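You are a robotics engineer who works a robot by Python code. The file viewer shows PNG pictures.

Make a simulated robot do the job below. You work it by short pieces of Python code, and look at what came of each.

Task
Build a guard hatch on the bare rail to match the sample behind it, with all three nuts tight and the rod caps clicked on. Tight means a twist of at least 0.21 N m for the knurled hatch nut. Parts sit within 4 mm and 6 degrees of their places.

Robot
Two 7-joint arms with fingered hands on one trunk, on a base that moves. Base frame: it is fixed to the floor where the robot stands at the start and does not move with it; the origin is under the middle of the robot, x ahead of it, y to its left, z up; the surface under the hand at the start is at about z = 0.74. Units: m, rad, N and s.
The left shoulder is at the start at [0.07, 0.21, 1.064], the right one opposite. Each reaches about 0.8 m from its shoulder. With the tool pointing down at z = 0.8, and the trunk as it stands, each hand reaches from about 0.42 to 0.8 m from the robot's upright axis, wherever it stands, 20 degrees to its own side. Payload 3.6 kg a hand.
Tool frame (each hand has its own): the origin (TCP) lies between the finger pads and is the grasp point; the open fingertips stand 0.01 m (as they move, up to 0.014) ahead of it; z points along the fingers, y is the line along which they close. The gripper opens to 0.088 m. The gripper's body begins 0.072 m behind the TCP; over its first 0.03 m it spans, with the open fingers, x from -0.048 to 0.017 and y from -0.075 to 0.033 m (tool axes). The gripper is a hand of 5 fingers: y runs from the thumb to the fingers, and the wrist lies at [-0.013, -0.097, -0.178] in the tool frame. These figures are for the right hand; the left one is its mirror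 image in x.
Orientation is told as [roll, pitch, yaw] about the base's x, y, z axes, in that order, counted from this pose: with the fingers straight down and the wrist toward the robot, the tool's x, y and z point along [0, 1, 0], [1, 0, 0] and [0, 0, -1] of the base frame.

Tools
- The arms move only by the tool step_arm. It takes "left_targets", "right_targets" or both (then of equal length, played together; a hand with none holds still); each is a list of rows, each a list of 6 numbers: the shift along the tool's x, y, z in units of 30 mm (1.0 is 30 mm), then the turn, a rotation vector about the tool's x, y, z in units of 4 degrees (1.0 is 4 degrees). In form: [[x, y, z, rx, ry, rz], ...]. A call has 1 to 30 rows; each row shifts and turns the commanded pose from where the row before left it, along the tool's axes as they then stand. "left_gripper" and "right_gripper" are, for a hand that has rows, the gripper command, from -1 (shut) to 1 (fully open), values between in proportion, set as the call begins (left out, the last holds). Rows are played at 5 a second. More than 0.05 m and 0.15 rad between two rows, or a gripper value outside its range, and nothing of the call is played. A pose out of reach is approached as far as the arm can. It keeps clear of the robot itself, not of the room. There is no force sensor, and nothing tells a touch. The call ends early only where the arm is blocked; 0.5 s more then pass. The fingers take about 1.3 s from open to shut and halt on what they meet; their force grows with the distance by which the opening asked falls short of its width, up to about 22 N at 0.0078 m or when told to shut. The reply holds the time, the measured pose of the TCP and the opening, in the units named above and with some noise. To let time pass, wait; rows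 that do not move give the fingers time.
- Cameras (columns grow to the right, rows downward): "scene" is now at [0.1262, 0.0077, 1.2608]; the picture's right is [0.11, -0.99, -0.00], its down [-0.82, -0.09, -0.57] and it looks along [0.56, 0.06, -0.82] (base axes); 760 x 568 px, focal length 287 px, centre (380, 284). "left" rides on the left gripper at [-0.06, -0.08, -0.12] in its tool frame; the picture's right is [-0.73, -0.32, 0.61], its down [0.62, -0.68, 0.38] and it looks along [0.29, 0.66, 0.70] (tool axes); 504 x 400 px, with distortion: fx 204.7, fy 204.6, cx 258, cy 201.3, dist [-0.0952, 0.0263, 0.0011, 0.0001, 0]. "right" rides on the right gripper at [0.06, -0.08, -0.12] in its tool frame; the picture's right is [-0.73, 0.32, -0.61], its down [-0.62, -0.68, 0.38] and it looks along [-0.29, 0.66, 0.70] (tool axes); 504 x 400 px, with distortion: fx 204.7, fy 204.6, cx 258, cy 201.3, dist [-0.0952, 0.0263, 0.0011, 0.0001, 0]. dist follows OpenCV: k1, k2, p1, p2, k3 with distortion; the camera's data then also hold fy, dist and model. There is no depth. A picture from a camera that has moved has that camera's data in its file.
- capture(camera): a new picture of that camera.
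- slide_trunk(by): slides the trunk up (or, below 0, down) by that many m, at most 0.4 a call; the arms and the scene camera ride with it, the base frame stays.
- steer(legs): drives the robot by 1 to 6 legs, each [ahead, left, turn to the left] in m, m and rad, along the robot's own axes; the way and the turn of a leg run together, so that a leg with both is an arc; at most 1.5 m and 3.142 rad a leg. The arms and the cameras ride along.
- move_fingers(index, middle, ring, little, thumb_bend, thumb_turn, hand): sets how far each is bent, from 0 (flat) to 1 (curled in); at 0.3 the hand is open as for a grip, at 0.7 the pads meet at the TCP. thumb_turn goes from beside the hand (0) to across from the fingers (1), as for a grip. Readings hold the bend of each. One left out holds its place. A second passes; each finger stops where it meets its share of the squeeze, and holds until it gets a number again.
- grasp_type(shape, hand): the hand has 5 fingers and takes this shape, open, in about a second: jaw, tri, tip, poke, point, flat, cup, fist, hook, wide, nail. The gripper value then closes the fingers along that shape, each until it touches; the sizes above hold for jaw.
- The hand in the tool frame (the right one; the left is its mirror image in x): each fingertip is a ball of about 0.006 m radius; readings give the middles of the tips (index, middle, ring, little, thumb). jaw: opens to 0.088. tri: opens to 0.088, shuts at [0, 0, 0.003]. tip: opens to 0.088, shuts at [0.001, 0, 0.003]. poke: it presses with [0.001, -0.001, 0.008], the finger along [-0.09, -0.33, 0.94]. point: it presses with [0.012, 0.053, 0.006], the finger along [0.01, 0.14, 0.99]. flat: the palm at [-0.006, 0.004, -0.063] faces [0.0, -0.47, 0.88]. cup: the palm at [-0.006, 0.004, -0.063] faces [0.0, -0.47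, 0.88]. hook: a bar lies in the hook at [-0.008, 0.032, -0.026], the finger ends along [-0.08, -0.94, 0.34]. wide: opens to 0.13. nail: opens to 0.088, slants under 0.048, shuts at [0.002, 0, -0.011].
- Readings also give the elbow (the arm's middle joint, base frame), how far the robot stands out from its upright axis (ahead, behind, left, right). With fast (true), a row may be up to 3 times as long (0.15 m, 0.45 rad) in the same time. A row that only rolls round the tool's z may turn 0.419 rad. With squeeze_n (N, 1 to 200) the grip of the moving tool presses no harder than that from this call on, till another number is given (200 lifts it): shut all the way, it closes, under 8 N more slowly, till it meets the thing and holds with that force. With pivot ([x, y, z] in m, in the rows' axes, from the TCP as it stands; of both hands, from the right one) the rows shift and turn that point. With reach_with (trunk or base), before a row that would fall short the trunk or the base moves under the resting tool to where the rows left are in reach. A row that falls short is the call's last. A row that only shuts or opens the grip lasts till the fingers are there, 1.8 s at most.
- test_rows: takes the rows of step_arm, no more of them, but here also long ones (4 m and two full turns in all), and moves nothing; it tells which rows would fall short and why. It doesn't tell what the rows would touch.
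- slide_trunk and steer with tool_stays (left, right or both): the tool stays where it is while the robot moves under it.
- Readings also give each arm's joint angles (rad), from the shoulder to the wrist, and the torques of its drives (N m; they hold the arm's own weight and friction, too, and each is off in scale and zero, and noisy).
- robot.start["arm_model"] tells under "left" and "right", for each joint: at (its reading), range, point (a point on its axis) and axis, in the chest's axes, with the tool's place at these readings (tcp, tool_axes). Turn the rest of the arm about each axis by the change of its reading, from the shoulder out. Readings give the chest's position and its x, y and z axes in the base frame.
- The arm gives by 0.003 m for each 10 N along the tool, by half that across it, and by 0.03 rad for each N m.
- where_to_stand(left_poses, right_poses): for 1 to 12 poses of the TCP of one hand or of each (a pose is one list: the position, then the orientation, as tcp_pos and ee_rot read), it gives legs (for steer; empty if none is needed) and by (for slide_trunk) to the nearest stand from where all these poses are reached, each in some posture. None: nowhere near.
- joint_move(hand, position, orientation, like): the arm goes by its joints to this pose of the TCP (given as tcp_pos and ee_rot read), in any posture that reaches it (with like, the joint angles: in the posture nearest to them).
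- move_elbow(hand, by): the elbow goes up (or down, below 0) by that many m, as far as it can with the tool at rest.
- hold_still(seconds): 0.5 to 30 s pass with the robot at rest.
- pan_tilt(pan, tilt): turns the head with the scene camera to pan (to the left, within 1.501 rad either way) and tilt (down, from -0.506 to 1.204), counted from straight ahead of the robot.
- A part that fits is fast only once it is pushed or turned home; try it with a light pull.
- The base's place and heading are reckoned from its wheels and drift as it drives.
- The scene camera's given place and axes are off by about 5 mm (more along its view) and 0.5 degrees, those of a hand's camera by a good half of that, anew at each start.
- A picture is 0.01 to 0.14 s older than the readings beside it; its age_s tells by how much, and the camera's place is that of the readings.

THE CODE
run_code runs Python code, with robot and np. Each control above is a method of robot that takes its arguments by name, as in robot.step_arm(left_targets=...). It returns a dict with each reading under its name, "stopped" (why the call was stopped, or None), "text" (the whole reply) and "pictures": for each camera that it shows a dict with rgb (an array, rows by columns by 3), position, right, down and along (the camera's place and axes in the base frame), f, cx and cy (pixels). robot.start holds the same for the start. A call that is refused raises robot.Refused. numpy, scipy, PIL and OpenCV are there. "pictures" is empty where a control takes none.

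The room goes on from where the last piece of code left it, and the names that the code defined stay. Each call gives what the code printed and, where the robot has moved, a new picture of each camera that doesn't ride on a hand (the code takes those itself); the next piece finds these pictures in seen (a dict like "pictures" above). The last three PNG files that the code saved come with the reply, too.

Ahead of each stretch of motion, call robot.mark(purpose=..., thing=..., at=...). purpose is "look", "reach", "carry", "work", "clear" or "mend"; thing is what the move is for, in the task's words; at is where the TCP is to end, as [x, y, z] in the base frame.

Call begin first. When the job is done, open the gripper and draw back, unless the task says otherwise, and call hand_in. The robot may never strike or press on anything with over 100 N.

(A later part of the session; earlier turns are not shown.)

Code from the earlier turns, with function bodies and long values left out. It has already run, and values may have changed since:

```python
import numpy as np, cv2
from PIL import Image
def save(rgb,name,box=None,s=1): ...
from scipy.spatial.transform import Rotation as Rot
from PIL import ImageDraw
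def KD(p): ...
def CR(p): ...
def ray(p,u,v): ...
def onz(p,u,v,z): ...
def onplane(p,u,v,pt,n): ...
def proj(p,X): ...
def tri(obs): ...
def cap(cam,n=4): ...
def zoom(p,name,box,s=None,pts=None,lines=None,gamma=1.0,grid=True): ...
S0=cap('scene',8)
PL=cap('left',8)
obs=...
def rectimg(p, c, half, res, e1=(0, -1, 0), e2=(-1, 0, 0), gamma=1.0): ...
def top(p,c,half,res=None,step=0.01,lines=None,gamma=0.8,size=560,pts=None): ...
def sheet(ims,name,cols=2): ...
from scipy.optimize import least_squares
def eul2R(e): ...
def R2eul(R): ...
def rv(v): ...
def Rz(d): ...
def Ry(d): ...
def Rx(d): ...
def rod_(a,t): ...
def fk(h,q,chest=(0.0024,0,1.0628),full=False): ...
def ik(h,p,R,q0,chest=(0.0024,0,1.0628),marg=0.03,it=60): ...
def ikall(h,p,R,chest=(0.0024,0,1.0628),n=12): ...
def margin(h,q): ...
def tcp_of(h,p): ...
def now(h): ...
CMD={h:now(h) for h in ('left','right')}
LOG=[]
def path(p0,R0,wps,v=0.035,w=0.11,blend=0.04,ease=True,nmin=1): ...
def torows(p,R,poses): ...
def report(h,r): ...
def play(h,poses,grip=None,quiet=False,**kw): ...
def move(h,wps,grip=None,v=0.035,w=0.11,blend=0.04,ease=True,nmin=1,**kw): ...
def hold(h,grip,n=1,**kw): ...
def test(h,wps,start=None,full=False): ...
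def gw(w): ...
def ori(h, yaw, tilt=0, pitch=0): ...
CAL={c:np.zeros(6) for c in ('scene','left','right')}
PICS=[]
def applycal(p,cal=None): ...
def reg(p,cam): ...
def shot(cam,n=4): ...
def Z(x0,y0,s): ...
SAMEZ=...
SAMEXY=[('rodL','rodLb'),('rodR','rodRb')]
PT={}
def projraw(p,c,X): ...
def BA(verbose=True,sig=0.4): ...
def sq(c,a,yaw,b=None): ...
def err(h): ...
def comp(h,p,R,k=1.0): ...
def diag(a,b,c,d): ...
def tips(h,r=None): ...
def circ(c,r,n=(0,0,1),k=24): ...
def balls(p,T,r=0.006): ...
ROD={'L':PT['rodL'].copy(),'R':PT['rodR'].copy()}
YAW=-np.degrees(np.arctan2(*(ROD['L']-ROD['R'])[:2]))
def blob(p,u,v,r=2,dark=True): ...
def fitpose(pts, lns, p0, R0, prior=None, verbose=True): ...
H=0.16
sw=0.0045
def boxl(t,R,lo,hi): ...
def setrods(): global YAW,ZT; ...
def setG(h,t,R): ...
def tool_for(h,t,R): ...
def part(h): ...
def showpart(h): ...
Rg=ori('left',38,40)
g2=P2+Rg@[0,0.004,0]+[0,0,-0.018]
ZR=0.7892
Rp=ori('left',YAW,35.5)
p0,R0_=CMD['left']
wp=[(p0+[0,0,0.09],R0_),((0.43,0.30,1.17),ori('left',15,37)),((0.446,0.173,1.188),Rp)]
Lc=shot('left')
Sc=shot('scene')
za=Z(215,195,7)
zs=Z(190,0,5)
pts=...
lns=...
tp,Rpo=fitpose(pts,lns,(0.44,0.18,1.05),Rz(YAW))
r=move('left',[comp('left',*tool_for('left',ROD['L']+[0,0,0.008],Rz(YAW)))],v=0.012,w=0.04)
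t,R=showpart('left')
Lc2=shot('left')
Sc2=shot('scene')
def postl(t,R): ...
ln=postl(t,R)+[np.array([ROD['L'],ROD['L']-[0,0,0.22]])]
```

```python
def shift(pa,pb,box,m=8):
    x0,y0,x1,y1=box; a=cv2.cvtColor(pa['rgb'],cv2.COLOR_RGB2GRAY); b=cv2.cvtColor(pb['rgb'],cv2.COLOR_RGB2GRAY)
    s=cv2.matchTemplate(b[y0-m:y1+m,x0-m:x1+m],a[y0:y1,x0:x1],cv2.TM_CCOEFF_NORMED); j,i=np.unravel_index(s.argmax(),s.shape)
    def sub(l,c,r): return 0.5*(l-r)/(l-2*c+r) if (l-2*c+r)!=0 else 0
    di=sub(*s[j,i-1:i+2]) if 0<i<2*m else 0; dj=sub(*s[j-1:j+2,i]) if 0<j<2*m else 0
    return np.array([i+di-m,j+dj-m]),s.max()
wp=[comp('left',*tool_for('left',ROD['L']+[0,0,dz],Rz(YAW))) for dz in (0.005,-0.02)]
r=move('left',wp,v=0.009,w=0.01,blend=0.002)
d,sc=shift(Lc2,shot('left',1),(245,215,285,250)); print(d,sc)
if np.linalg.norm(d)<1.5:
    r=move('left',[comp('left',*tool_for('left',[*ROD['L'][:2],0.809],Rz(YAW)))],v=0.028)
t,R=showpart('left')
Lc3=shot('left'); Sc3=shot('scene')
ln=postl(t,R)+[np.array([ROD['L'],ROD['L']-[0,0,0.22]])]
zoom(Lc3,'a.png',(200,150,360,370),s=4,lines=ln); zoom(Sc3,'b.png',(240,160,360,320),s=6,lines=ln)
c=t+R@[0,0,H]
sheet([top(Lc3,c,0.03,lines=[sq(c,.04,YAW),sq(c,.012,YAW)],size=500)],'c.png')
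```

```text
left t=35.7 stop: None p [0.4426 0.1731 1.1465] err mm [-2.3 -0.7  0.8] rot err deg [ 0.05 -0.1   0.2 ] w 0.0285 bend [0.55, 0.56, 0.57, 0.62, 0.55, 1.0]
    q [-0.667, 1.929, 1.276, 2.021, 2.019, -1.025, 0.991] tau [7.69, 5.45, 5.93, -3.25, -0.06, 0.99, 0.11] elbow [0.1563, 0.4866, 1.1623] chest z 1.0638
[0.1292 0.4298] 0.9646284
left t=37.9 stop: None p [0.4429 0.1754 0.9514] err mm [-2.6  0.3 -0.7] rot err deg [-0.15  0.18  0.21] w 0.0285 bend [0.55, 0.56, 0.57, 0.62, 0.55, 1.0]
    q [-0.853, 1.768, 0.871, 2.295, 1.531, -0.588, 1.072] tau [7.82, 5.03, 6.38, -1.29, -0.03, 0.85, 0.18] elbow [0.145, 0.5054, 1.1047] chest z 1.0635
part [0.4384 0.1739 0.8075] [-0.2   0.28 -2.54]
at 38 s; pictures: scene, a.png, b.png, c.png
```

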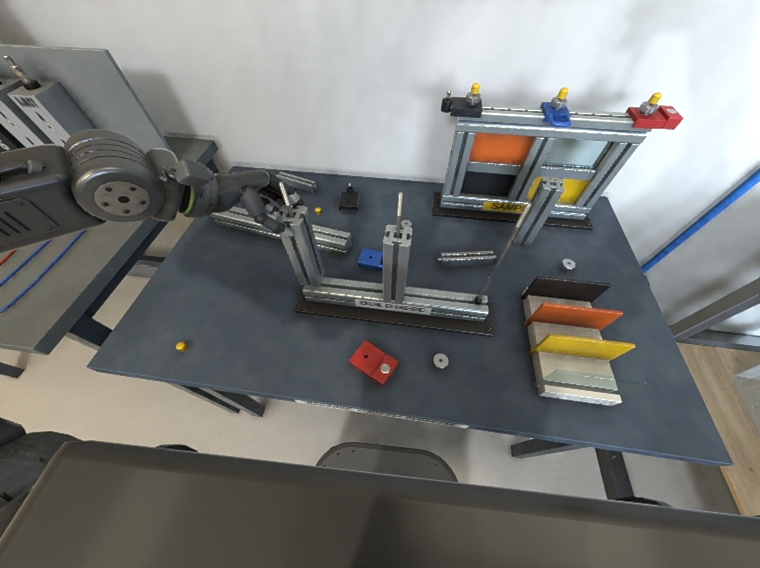

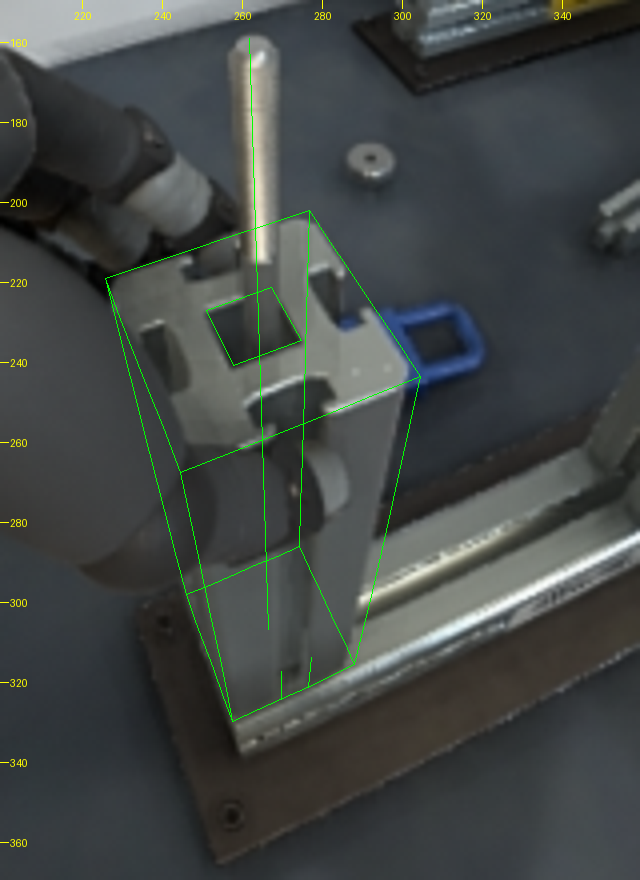

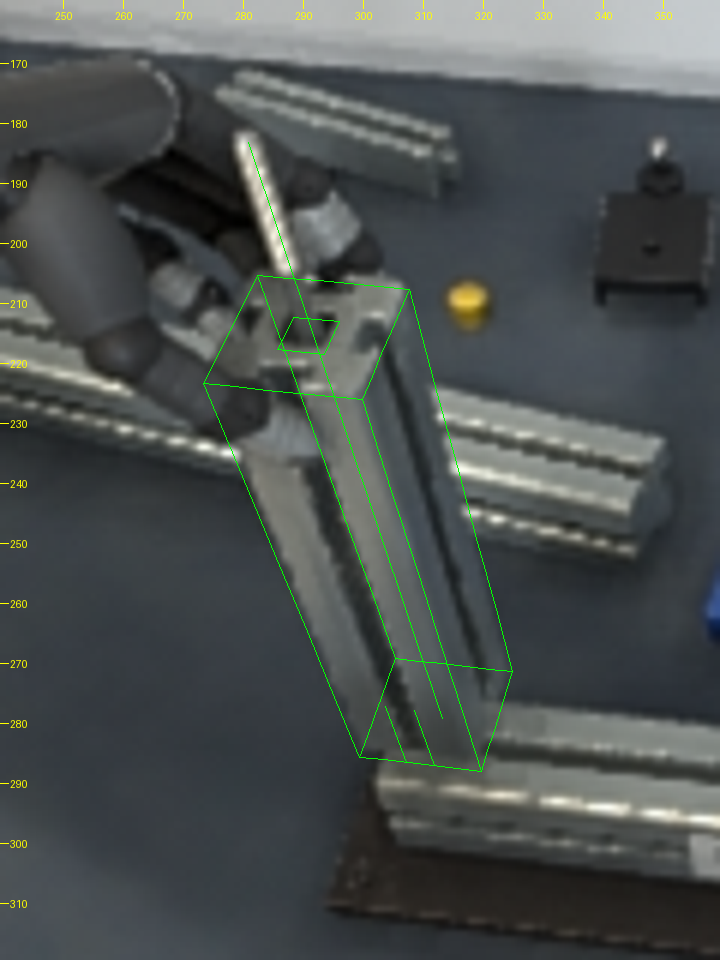

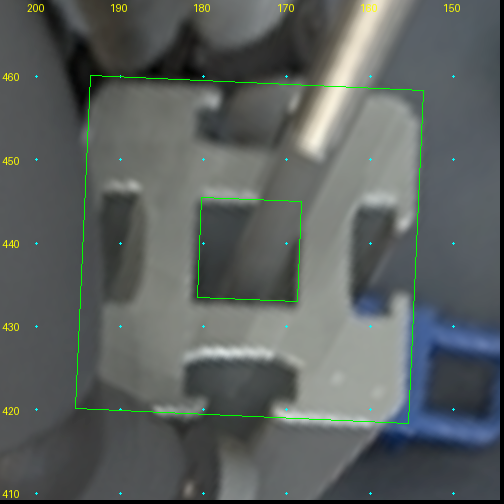

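```python
setG('left',t+[0,0.0002,0],Rz(0.4)@R)
wp=[comp('left',*tool_for('left',[ROD['L'][0]+0.0003,ROD['L'][1]-0.0002,z_],Rz(YAW))) for z_ in (0.802,ZR-0.001)]
r=move('left',wp,v=0.006,w=0.03,blend=0.002)
t,R=showpart('left'); Lc4=shot('left')
d,sc=shift(Lc3,Lc4,(268,222,300,256)); print(d,sc)
zoom(Lc4,'b.png',(200,130,360,370),s=4,lines=postl(t,R))
if np.linalg.norm(d)<2:
    robot.mark(purpose='clear',thing='second post',at=[0.53,0.31,1.08])
    r=hold('left',gw(0.07),quiet=True)
    p0,R0_=CMD['left']
    r=move('left',[(p0+[0,0.01,0.125],R0_),((0.53,0.31,1.08),ori('left',-22,36))],blend=0.05)
Le=shot('left'); Se=shot('scene')
c=np.array([*ROD['L'][:2],ZR+H])
sheet([top(Le,c,0.03,lines=[sq(c,.04,YAW),sq(c,.012,YAW)]),top(Se,c,0.03,lines=[sq(c,.04,YAW),sq(c,.012,YAW)])],'a.png')
save(Le['rgb'],'c.png',None,2.5)
```

```text
left t=39.3 stop: None p [0.4444 0.174  0.9333] err mm [-1.7  0.4  0.4] rot err deg [-0.27 -0.    0.08] w 0.0285 bend [0.55, 0.56, 0.57, 0.62, 0.55, 1.0]
    q [-0.852, 1.787, 0.787, 2.295, 1.463, -0.517, 1.093] tau [7.73, 4.92, 6.28, -1.34, -0.13, 1.04, 0.03] elbow [0.1518, 0.5069, 1.1104] chest z 1.0669
part [0.4411 0.1729 0.7893] [-0.12 -0.19 -2.69]
[ 0.0302 -0.546 ] 0.95650566
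left t=43.4 stop: None p [0.5286 0.3107 1.0816] err mm [-1.4  0.7  1.6] rot err deg [-0.05 -0.21  0.03] w 0.0708 bend [0.38, 0.38, 0.39, 0.4, 0.38, 0.98]
    q [-0.86, 2.002, 1.07, 1.381, 2.482, -1.199, -0.035] tau [10.57, 6.75, 5.89, -1.82, 0.41, 0.42, 0.11] elbow [0.1933, 0.4799, 1.1529] chest z 1.0657
at 43 s; pictures: scene, b.png, a.png, c.png
```

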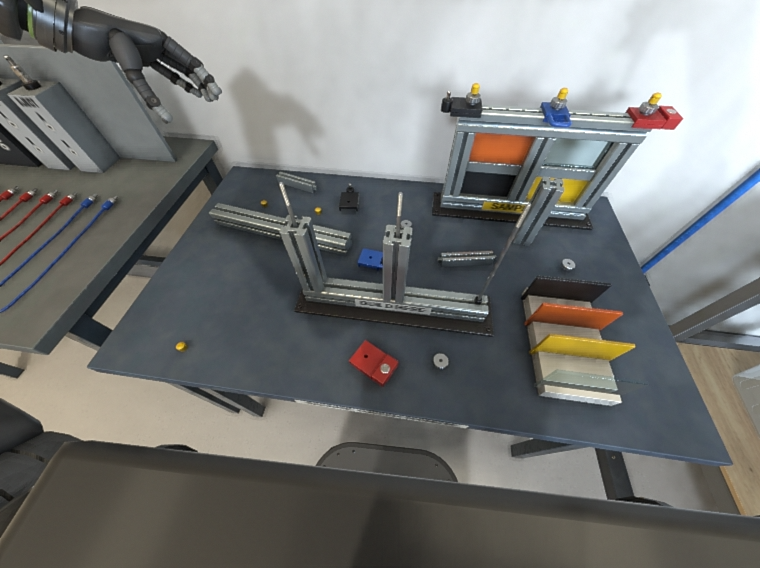

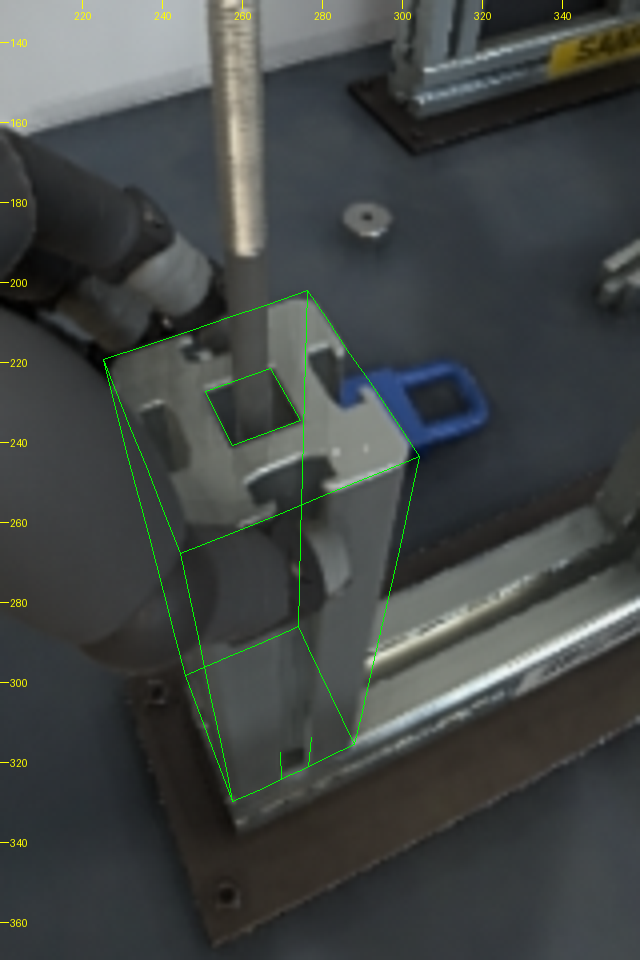

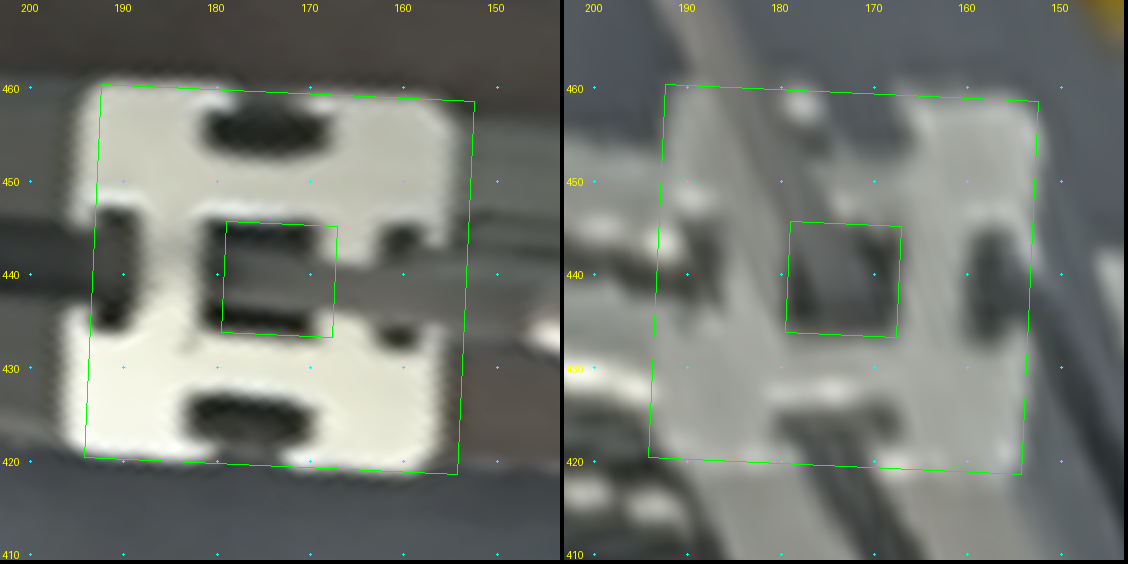

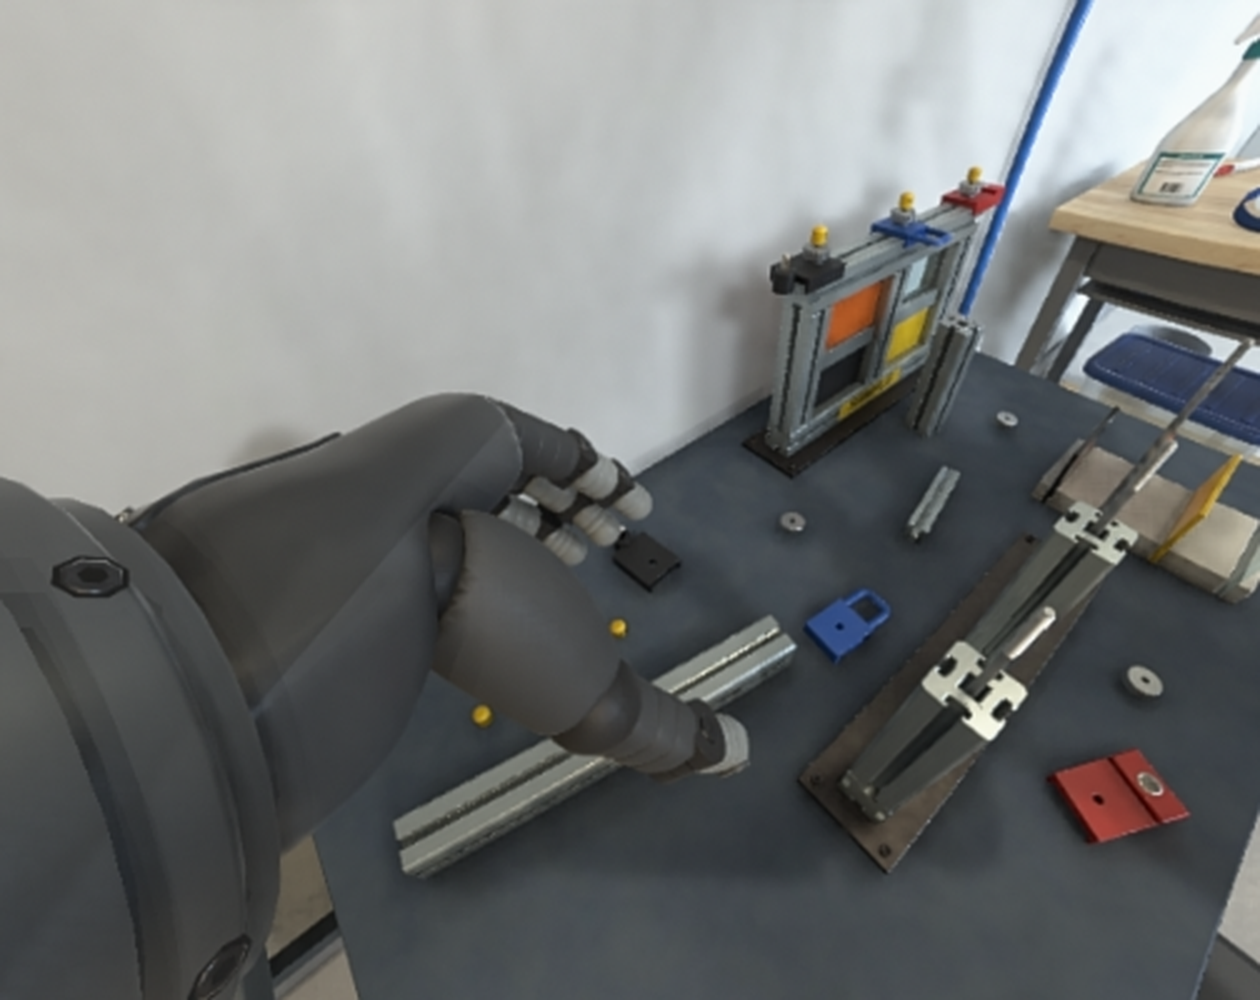

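```python
def findblob(p,X,r=2,search=3,dark=True):
    u,v=proj(p,X)[0]; g=cv2.GaussianBlur(p['rgb'].astype(np.float32).mean(2),(0,0),0.8); 
    g=g-cv2.GaussianBlur(g,(0,0),2.0)
    u0,v0=int(round(u)),int(round(v)); w=g[v0-search:v0+search+1,u0-search:u0+search+1]
    j,i=np.unravel_index((w if dark else -w).argmin(),w.shape)
    return blob(p,u0-search+i,v0-search+j,r,dark)
def crops(items,name,h=12,s=8,cols=6):
    ims=[]
    for lab,p,uv,uv2 in items:
        x0,y0=int(round(uv[0]))-h,int(round(uv[1]))-h
        im=Image.fromarray((255*(p['rgb']/255.)**0.7).astype(np.uint8)).crop((x0,y0,x0+2*h+1,y0+2*h+1)).resize(((2*h+1)*s,)*2,Image.BICUBIC); d=ImageDraw.Draw(im)
        for q,c in ((uv,(255,0,255)),(uv2,(0,255,0))):
            if q is not None:
                X,Y=(q[0]-x0+.5)*s,(q[1]-y0+.5)*s; d.ellipse([X-2,Y-2,X+2,Y+2],outline=c)
        d.text((2,2),lab+' %d,%d'%(x0,y0),fill=(255,255,0)); ims.append(im)
    sheet(ims,name,cols)
obs['red']=[(S0,*Z(280,270,5)(429,431)),(Le,1099/2.5-.5,799/2.5-.5)]; PT['red']=tri(obs['red'])[0]; print(PT['red'])
items=[];new=[]
for n,p in [(n,Le) for n in ('nutA','nutB','nutC','blue','black','red','scrL','scrL2','scrR2')]+[(n,Lc3) for n in ('nutA','scrL','scrL2')]+[(n,Lc4) for n in ('nutA','scrL','scrL2')]:
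    uv=findblob(p,PT[n]); items.append((n,p,uv,proj(p,PT[n])[0])); new.append((n,p,uv))
for n,p in [('rodL',Le),('rodM',Le),('rodR',Le),('post3',Le),('rodL',Lc3),('cap1',Le),('cap2',Le)]:
    items.append((n,p,proj(p,PT[n])[0],None))
crops(items,'a.png')
sheet([top(p,(0.605,0.305,0.783),(0.2,0.06),size=1300,step=0.02) for p in (Le,PL,S0)],'b.png',1)
```

```text
[0.3109 0.0568 0.7567]
at 43 s; pictures: a.png, b.png
```

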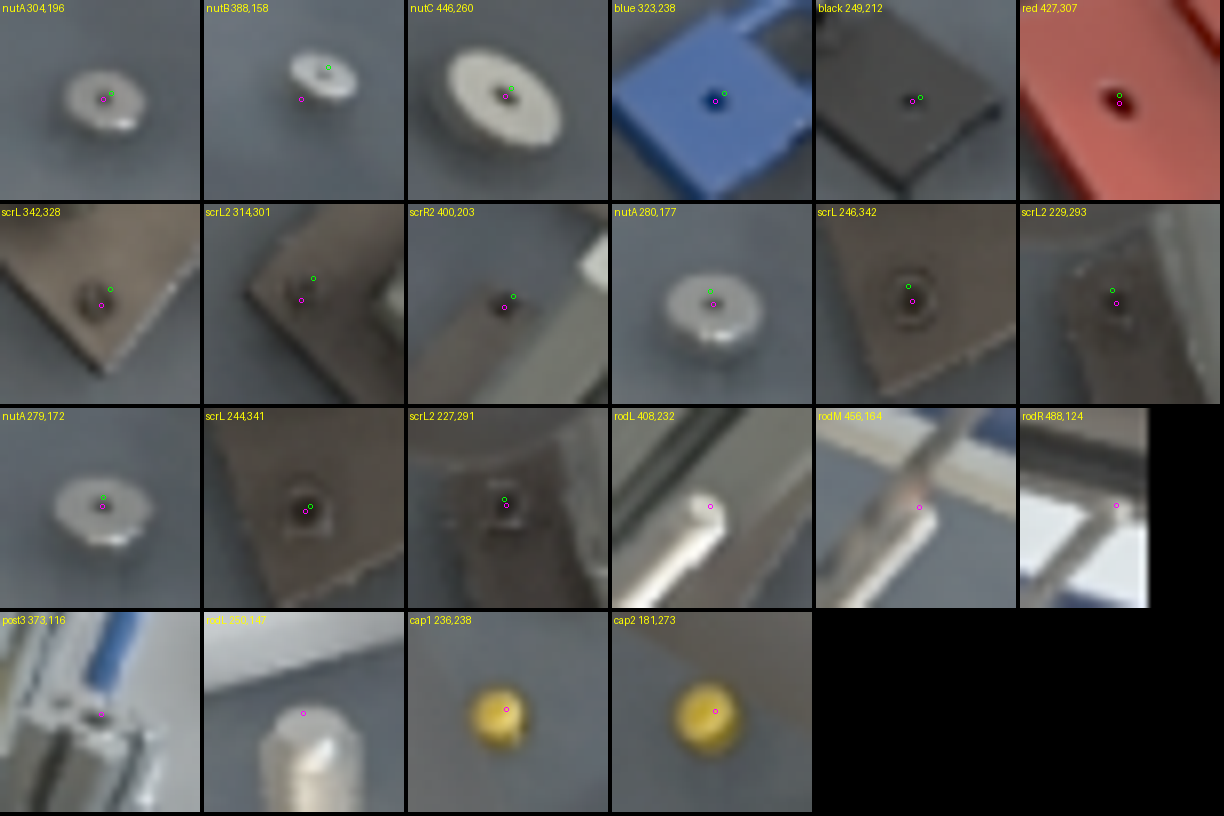

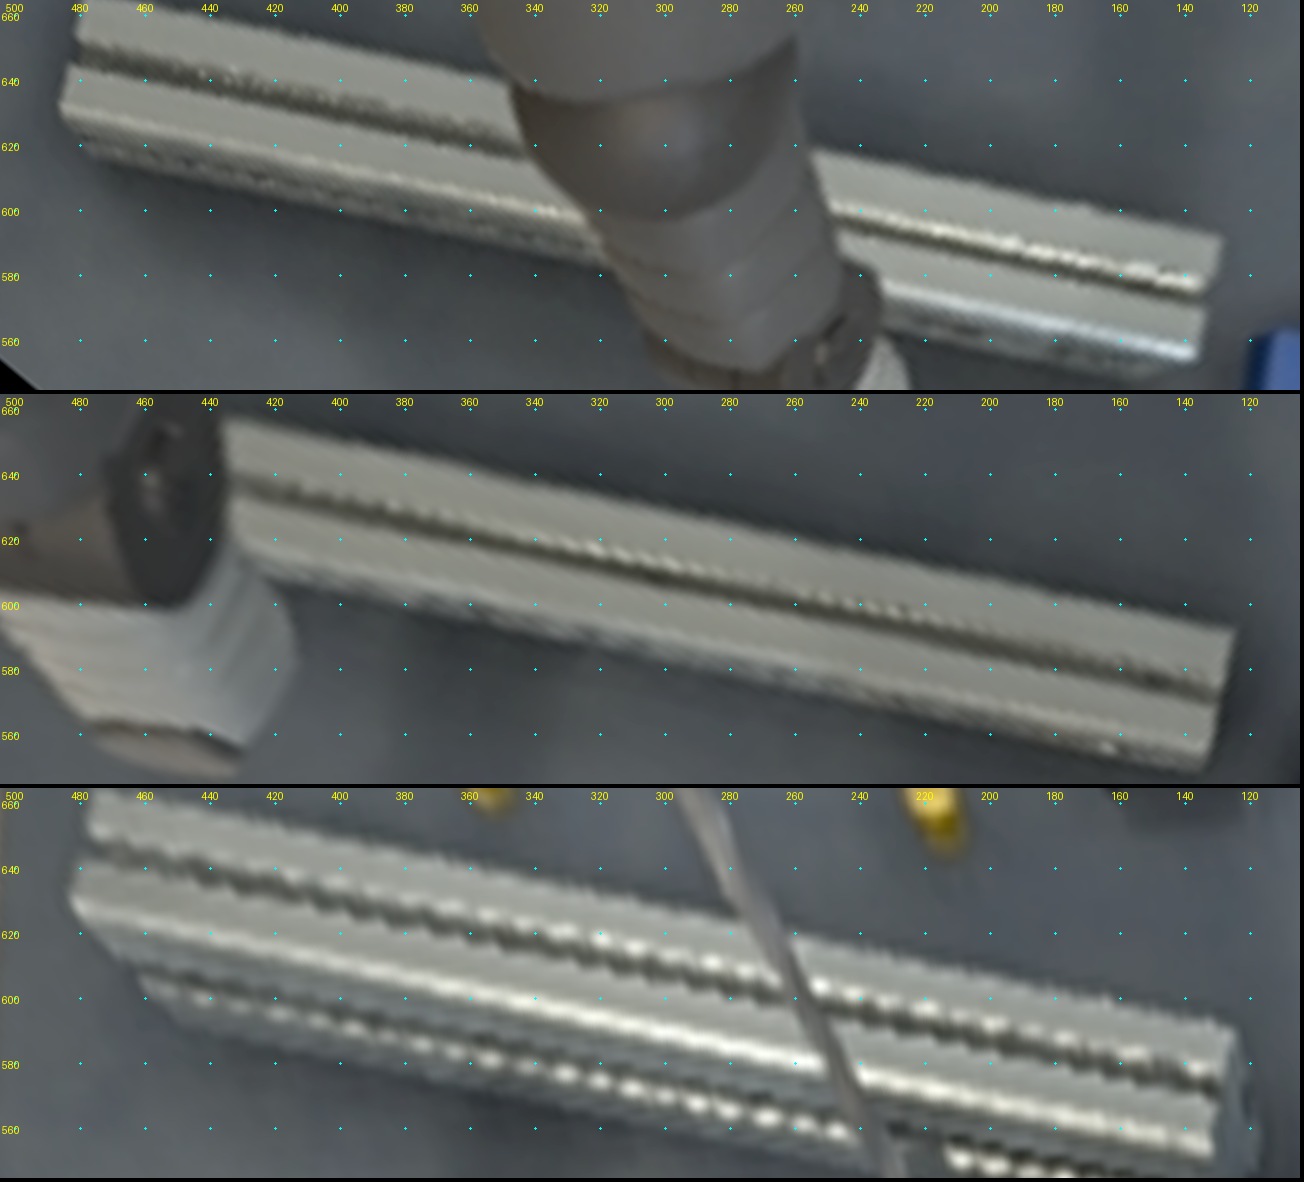

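```python
for n,p,uv in new:
    if n=='nutB': uv=(388+(324-204)/8-.5,158+75/8-.5)
    if n=='red': obs['red'][1]=(p,*uv); continue
    obs[n].append((p,*uv))
obs['rodL']+= [(Le,408+(704-612)/8-.5,232+(508-408)/8-.5),(Lc3,250+(313-204)/8-.5,147+(722-612)/8-.5)]
obs['post3'].append((Le,373+95/8-.5,116+(719-612)/8-.5))
obs['cap1'].append((Le,236+(498-408)/8-.5,238+(713-612)/8-.5)); obs['cap2'].append((Le,181+(705-612)/8-.5,273+(713-612)/8-.5))
SAMEZ[7]=['black','blue']
from scipy.sparse import lil_matrix
def applycal(p,cal=None):
    c=(cal or CAL)[p['cam']]; d=p.get('d',np.zeros(6))
    R=rv(d[3:])@p['R0']@rv(c[3:]); p['position']=p['pos0']+d[:3]+p['R0']@c[:3]
    p['right'],p['down'],p['along']=R[:,0],R[:,1],R[:,2]; return p
def proj2(p,c,d,X):
    R=rv(d[3:])@p['R0']@rv(c[3:]); cc=(X-p['pos0']-d[:3]-p['R0']@c[:3])@R; K,D=KD(p)
    x=cc[:,0]/cc[:,2];y=cc[:,1]/cc[:,2];r2=x*x+y*y;k=1+D[0]*r2+D[1]*r2*r2
    return np.stack([K[0,0]*(x*k+2*D[2]*x*y+D[3]*(r2+2*x*x))+K[0,2],K[1,1]*(y*k+D[2]*(r2+2*y*y)+2*D[3]*x*y)+K[1,2]],1)
def BA(verbose=True,sig=0.3,sp=0.0006,sr=0.0015):
    names=list(obs); cams=['scene','left','right']; ps=[]
    for n in names:
        for o in obs[n]:
            if not any(o[0] is q for q in ps): ps.append(o[0])
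    idx=[[(i,o[1],o[2]) for i,n in enumerate(names) for o in obs[n] if o[0] is p] for p in ps]
    I=[np.array([a[0] for a in l]) for l in idx]; UV=[np.array([a[1:] for a in l]) for l in idx]; N=len(names); ni={n:i for i,n in enumerate(names)}
    x0=np.r_[np.concatenate([CAL[c] for c in cams]),np.concatenate([PT[n] if n in PT else tri(obs[n])[0] for n in names]),np.concatenate([p.get('d',np.zeros(6)) for p in ps])]
    def f(x,det=False):
        cal={c:x[6*i:6*i+6] for i,c in enumerate(cams)}; X=x[18:18+3*N].reshape(N,3); Dd=x[18+3*N:].reshape(-1,6); r=[];E=[]
        for k,p in enumerate(ps):
            e=proj2(p,cal[p['cam']],Dd[k],X[I[k]])-UV[k]; E.append(e); r.append(e.ravel()/sig); r.append(Dd[k]/p.get('sd',np.array([sp]*3+[sr]*3)))
        for g in SAMEZ:
            z=np.array([X[ni[n],2] for n in g if n in ni]); r.append((z-z.mean())/0.0003)
        for a,b in SAMEXY: r.append((X[ni[a]]-X[ni[b]])[:2]/0.0004)
        r.append((X[ni['rodM']]-(X[ni['rodL']]+X[ni['rodR']])/2)/0.0002)
        r.append(cal['scene']/[.004,.004,.006,.007,.007,.007])
        for c in cams[1:]: r.append(cal[c]/[.002,.002,.003,.004,.004,.004])
        return (cal,X,Dd,E) if det else np.concatenate(r)
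    s=least_squares(f,x0,x_scale=0.001,loss='soft_l1',f_scale=2,max_nfev=25)
    cal,X,Dd,E=f(s.x,True); CAL.update(cal); PT.update({n:X[i] for i,n in enumerate(names)})
    for k,p in enumerate(ps): p['d']=Dd[k]
    for p in PICS: applycal(p)
    sd=np.sqrt(np.diag(np.linalg.inv(s.jac.T@s.jac)))
    for i,c in enumerate(cams): print(c,np.round(cal[c][:3]*1000,1),np.round(np.degrees(cal[c][3:]),2),'sd',np.round(sd[6*i:6*i+3]*1000,1),np.round(np.degrees(sd[6*i+3:6*i+6]),2))
    if verbose:
        for k,p in enumerate(ps):
            e=np.linalg.norm(E[k],axis=1); print(' pic',p['cam'],len(e),'d',np.round(Dd[k][:3]*1000,1),np.round(np.degrees(Dd[k][3:]),2),'rms %.2f'%np.sqrt((e**2).mean()),'worst',names[I[k][e.argmax()]],'%.1f'%e.max())
        for i,n in enumerate(names): print(n,X[i],'sd',np.round(sd[18+3*i:21+3*i]*1000,1))
BA()
for l in LOG: print(l[0],np.round((np.array(l[1])-l[3])*1000,1),np.round(np.degrees(Rot.from_matrix(eul2R(l[2])@l[4].T).as_rotvec()),2),l[8])
```

```text
scene [-1.5 -1.2 -0.1] [0.07 0.16 0.6 ] sd [1.1 1.3 1.3] [0.11 0.11 0.11]
left [ 1.  -0.7  4.4] [ 0.03 -0.07  0.22] sd [0.9 1.  1.2] [0.07 0.09 0.08]
right [ 2.  -0.7  2.4] [0.14 0.   0.02] sd [1.5 1.3 1.6] [0.13 0.12 0.12]
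 pic scene 21 d [0.1 0.1 0.1] [ 0.   -0.01 -0.02] rms 0.21 worst post2 0.4
 pic left 11 d [-0.5 -0.1  0.4] [0.06 0.06 0.04] rms 0.24 worst scrL2 0.4
 pic right 11 d [ 0.2 -0.1  0.1] [ 0.01 -0.01  0.01] rms 0.31 worst rodRb 0.6
 pic left 13 d [-0.7 -0.4 -0.6] [-0.13  0.02  0.01] rms 0.46 worst scrL2 1.4
 pic left 4 d [0.6 0.3 0.1] [ 0.01 -0.17  0.01] rms 0.21 worst nutA 0.3
 pic left 3 d [-0.1  0.1  0.3] [-0.01 -0.01  0.03] rms 0.26 worst scrL2 0.3
 pic left 8 d [0.2 0.  0.1] [-0.07  0.06  0.01] rms 0.37 worst post3 0.7
 pic scene 2 d [-0.  -0.1 -0. ] [ 0.    0.01 -0.01] rms 0.06 worst rodM 0.1
 pic left 10 d [-0.2  0.3 -0.3] [ 0.06  0.05 -0.03] rms 0.21 worst scrL 0.4
 pic left 4 d [ 0.7 -0.   0. ] [ 0.03  0.04 -0.05] rms 0.20 worst cap2 0.3
 pic left 1 d [-0.1 -0.  -0.1] [ 0.    0.01 -0.  ] rms 0.02 worst rodM 0.0
nutA [ 0.6638 -0.0006  0.756 ] sd [1.5 1.  1.6]
blue [0.5459 0.0752 0.7572] sd [1.2 0.9 1.6]
black [0.7324 0.1558 0.7572] sd [1.6 1.1 1.6]
pin [0.7802 0.1593 0.7751] sd [1.7 1.2 1.7]
nutB [ 0.5705 -0.3705  0.7561] sd [1.7 1.5 1.7]
post3 [ 0.6511 -0.2856  0.9012] sd [1.6 1.3 1.4]
post2 [0.4101 0.3949 0.9012] sd [1.1 1.  1.4]
rodL [0.4407 0.174  1.0234] sd [1.  0.8 1.3]
rodR [ 0.4273 -0.1447  1.0235] sd [1.2 0.9 1.3]
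scrL [0.4077 0.2057 0.7523] sd [1.  0.8 1.6]
scrR [ 0.3916 -0.1728  0.752 ] sd [1.2 1.  1.6]
rodLb [0.4406 0.1741 0.7969] sd [1.1 0.8 1.7]
rodRb [ 0.4276 -0.1446  0.797 ] sd [1.2 1.  1.7]
cap1 [0.6982 0.2327 0.753 ] sd [1.5 1.1 1.6]
cap2 [0.7132 0.3836 0.7531] sd [1.6 1.2 1.6]
scrL2 [0.4761 0.2029 0.7521] sd [1.1 0.9 1.6]
tFL [0.883  0.5428 0.741 ] sd [2.8 1.9 1.9]
tNL [0.2498 0.5696 0.7409] sd [1.1 1.3 1.9]
cap3 [0.3003 0.407  0.753 ] sd [1.  0.9 1.6]
post1 [0.3345 0.4931 0.9011] sd [1.2 1.1 1.4]
scrR2 [ 0.46   -0.1757  0.7521] sd [1.4 1.1 1.6]
nutC [ 0.3178 -0.0796  0.7561] sd [1.1 0.9 1.7]
rodM [0.4341 0.0147 1.0235] sd [1.1 0.8 1.3]
red [0.3123 0.0564 0.7569] sd [1.1 0.9 1.8]
left [ 0.   0.5 -0.6] [ 0.07  0.12 -0.14] [0.0003, 0.0005, 1.0652]
left [1.1 0.1 1.5] [-0.06 -0.04 -0.08] [0.0005, 0.0006, 1.0652]
left [1.1 0.1 1.5] [ 0.08 -0.   -0.04] [0.0005, 0.0006, 1.0652]
left [ 0.6 -1.4  0.5] [ 0.04 -0.06 -0.12] [0.0021, -0.0008, 1.0644]
left [-0.3 -1.5  0.7] [-0.1   0.12  0.07] [0.0024, 0.0004, 1.0639]
left [-1.   0.2  1.1] [0.02 0.14 0.  ] [0.0023, -0.0015, 1.0636]
left [-1.3 -1.7  0.8] [0.15 0.14 0.01] [0.0026, -0.0015, 1.064]
left [-0.4 -0.1  0.7] [ 0.05  0.04 -0.03] [0.0027, -0.0015, 1.064]
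left [-0.1 -0.   0.5] [-0.09  0.    0.1 ] [0.0027, 0.0005, 1.0623]
left [ 0.3 -1.   1. ] [-0.05  0.05 -0.03] [0.0027, 0.0005, 1.0623]
left [-1.1 -1.2  0.1] [-0.01  0.18 -0.12] [0.0022, 0.0001, 1.0669]
left [-0.9 -0.5  0.1] [-0.07  0.02 -0.05] [0.0022, 0.0001, 1.0669]
left [1.2 0.6 1.5] [-0.03  0.03 -0.14] [0.0022, -0.0001, 1.0638]
left [0.7 0.1 2.1] [ 0.04 -0.13 -0.09] [0.0026, -0.0006, 1.0635]
left [ 0.3 -1.7  1.9] [ 0.    0.11 -0.12] [0.0029, 0.0006, 1.0669]
left [ 0.1 -1.6  1. ] [-0.03  0.12 -0.09] [0.0032, 0.0005, 1.0657]
at 43 s; pictures: none, as the robot has not moved
```

```python
setrods(); ZR=0.789
Se=shot('scene',6); PR2=shot('right',6)
ims=[top(p,(0.745,-0.27,0.996),(0.26,0.08),size=1300,step=0.02) for p in (Se,PR2,Le)]
sheet(ims,'a.png',1)
P3=PT['post3']
sheet([top(p,P3,0.035,lines=[sq(P3,.04,-7),sq(P3,.012,-7)]) for p in (Se,PR2)],'b.png')
```

```text
{'L': array([0.4407, 0.174 , 1.0234]), 'R': array([ 0.4273, -0.1447,  1.0235]), 'M': array([0.434 , 0.0147, 1.0235])} -2.407299957366014
at 43 s; pictures: a.png, b.png
```

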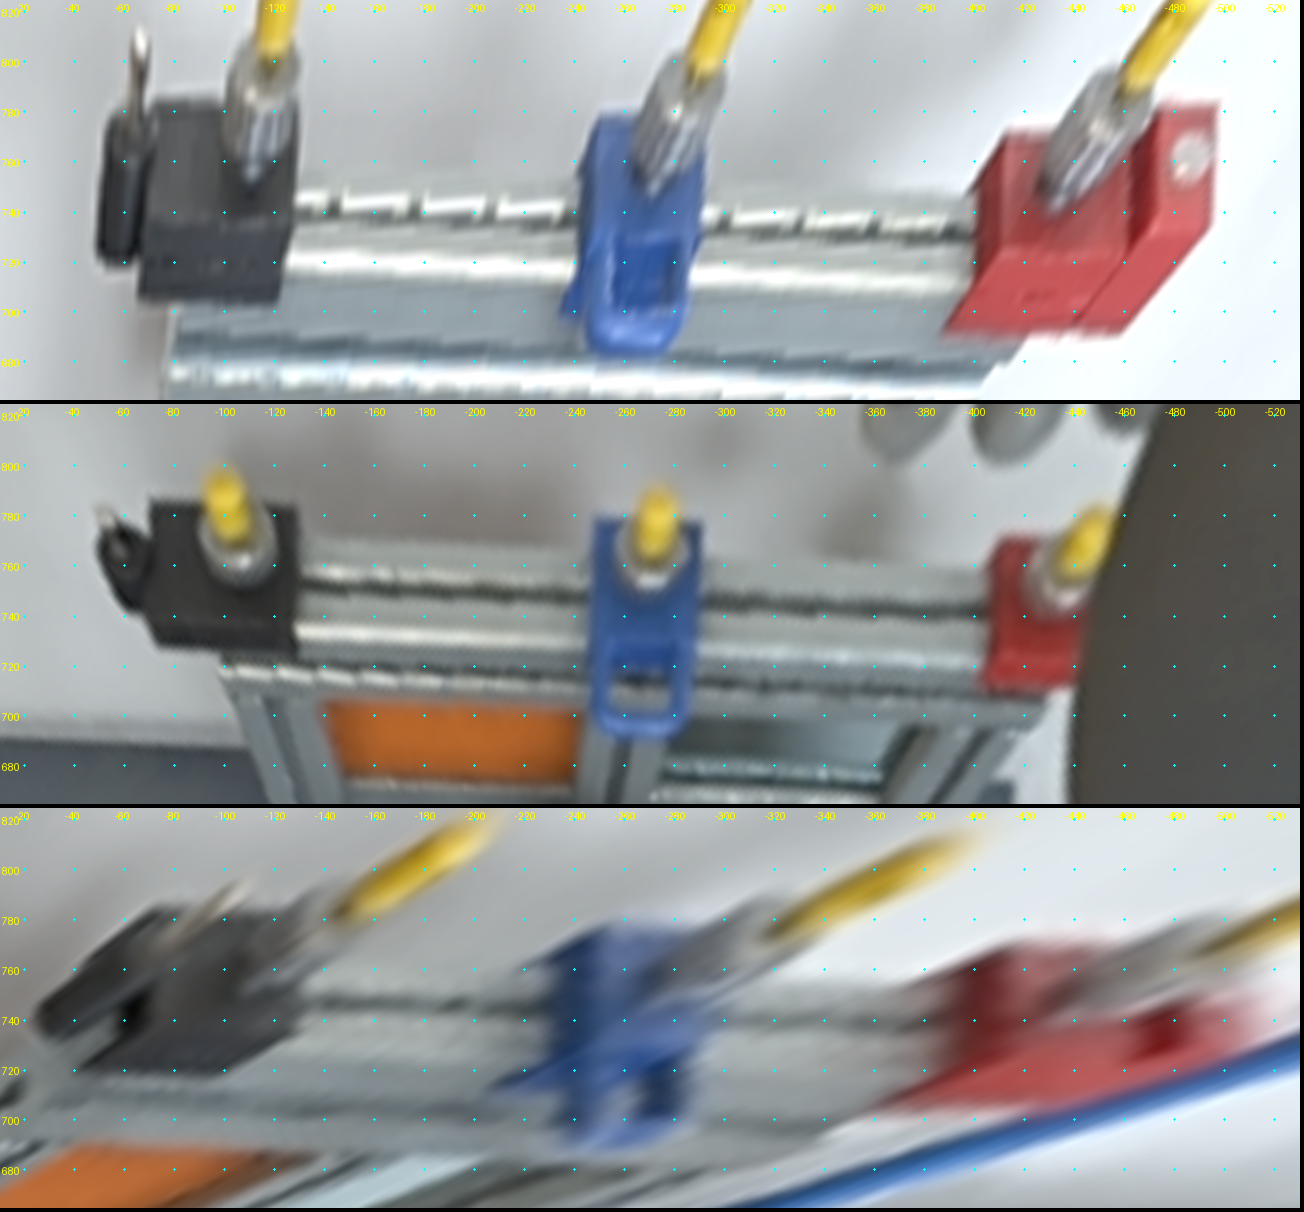

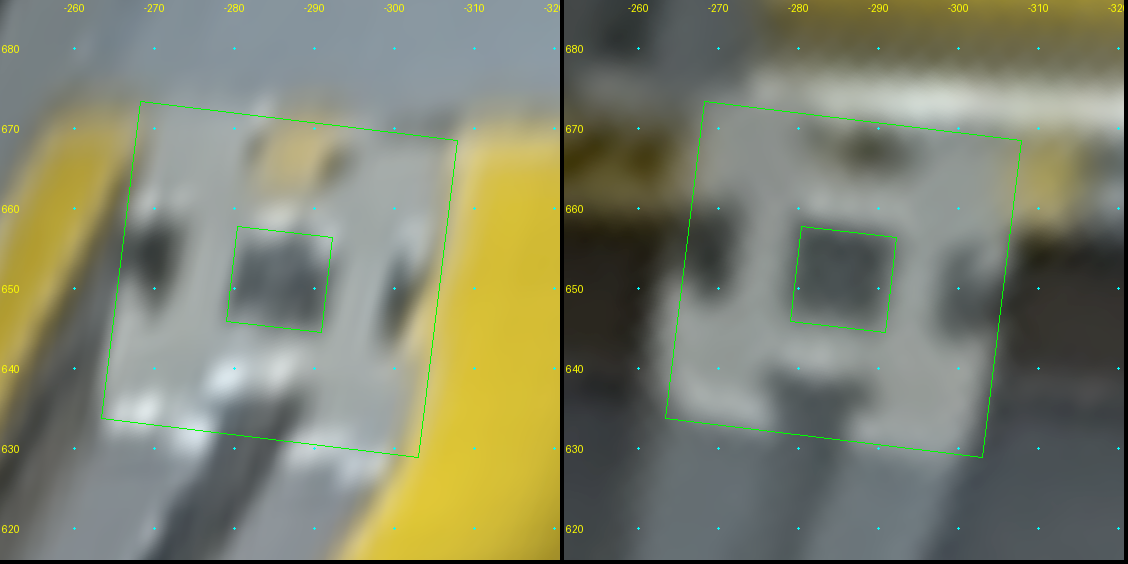

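```python
Rg=ori('right',-7,40); g3=P3+Rg@[0,0.004,0]+[0,0,-0.018]
wp=[((0.615,-0.345,1.04),ori('right',-7,35)),(g3+[-0.002,-0.022,0.045],Rg)]
Rp=ori('right',YAW,38)
wp2=[(g3+[-0.01,0,0.05],Rg),((0.51,-0.21,1.18),Rp),((0.432,-0.145,1.188),Rp)]
r=test('right',wp+[(g3,Rg)]+wp2+[((0.432,-0.145,0.933),Rp)])
if 'every row' in r['text']:
    robot.mark(purpose='reach',thing='third post',at=[float(a) for a in g3])
    r=move('right',wp,grip=gw(0.07),blend=0.06)
    Ra=shot('right'); save(Ra['rgb'],'a.png',None,2.5)
    sheet([top(Ra,P3,0.035,lines=[sq(P3,.04,-7),sq(P3,.012,-7)])],'b.png')
```

```text
every row is in reach
right fingertips at the last pose, as now bent (base frame): [[0.479, -0.142, 0.933], [0.48, -0.152, 0.924], [0.479, -0.165, 0.917], [0.476, -0.185, 0.922], [0.38, -0.142, 0.931]]
right t=47.2 stop: None p [ 0.6533 -0.308   0.9277] err mm [ 0.2  0.2 -0.5] rot err deg [-0.1  -0.03 -0.08] w 0.0699 bend [0.38, 0.38, 0.38, 0.39, 0.39, 0.98]
    q [-1.166, 2.173, 0.885, 1.299, 2.517, -0.517, 0.148] tau [18.86, 3.58, 8.19, -0.81, 0.2, 0.7, 0.02] elbow [0.2536, -0.4507, 1.1225] chest z 1.0648
at 47 s; pictures: scene, a.png, b.png
```

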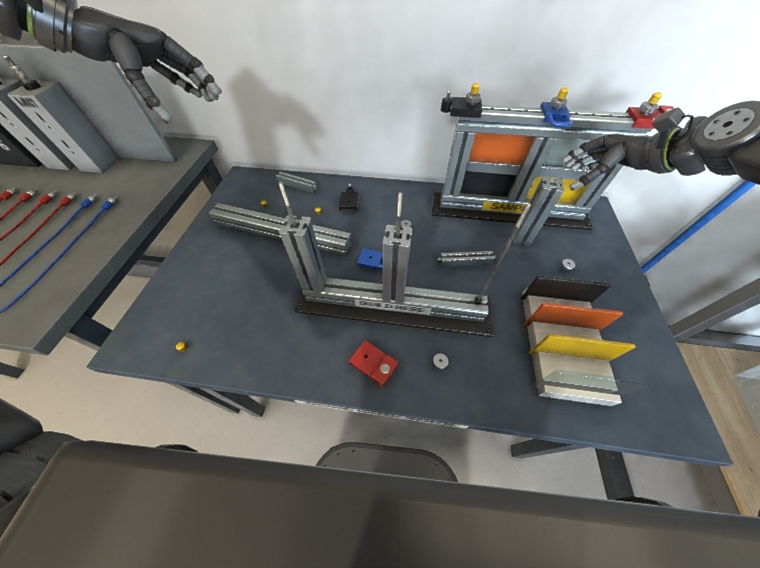

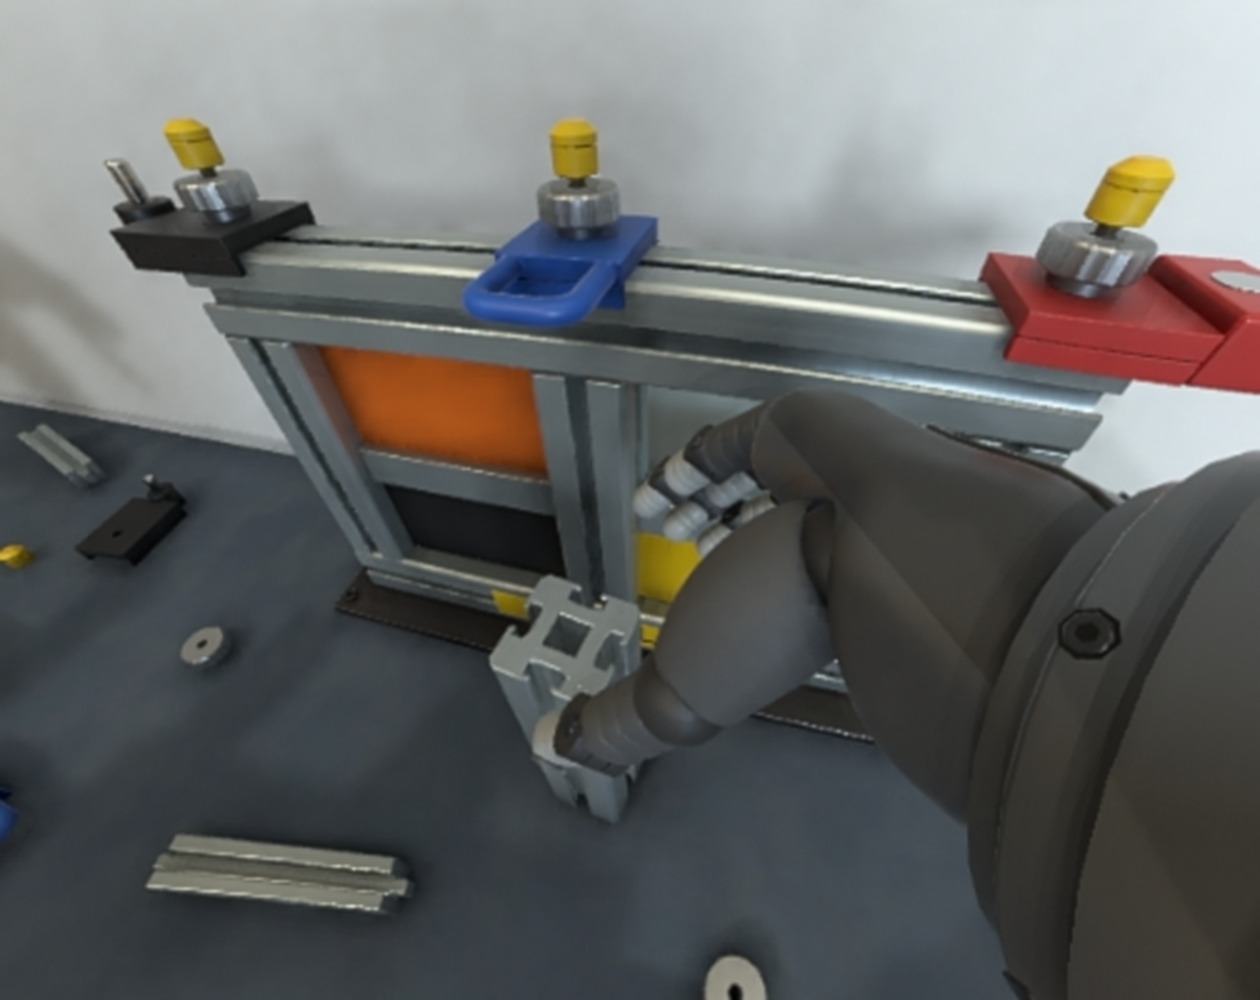

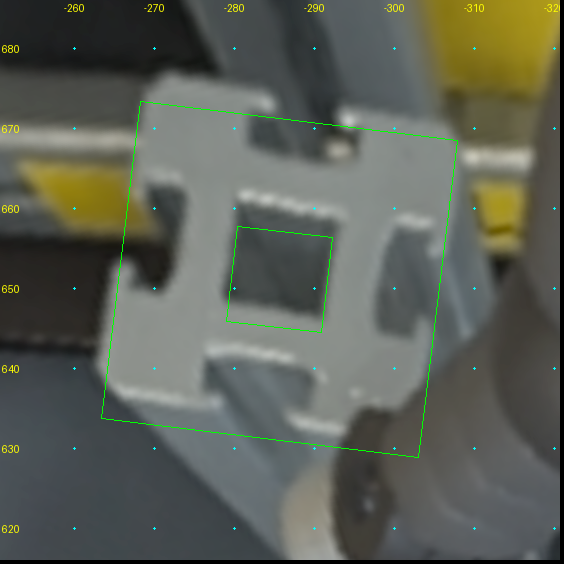

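```python
items=[]
for n in ('nutA','nutB','black'):
    uv=findblob(Ra,PT[n]); items.append((n,Ra,uv,proj(Ra,PT[n])[0]))
uv=proj(Ra,[0.6535,-0.2861,P3[2]])[0]; items.append(('post3',Ra,uv,None))
crops(items,'a.png')
for n,p,uv,_ in items:
    if n!='nutB': obs[n].append((p,*uv))
BA(False); setrods(); print(PT['post3'])
zoom(Ra,'b.png',(30,30,504,180),s=3,gamma=0.8)
```

```text
scene [-1.2 -1.3 -0.3] [0.08 0.16 0.6 ] sd [1.  1.3 1.2] [0.1  0.1  0.11]
left [ 1.  -0.9  4.4] [ 0.04 -0.09  0.21] sd [0.8 1.  1.1] [0.07 0.08 0.08]
right [1.9 0.2 1.9] [0.17 0.04 0.04] sd [1.3 1.1 1.5] [0.12 0.11 0.11]
{'L': array([0.4411, 0.1739, 1.0235]), 'R': array([ 0.4275, -0.145 ,  1.0236]), 'M': array([0.4343, 0.0144, 1.0236])} -2.4505923546097135
[ 0.6519 -0.2862  0.9011]
at 47 s; pictures: a.png, b.png
```

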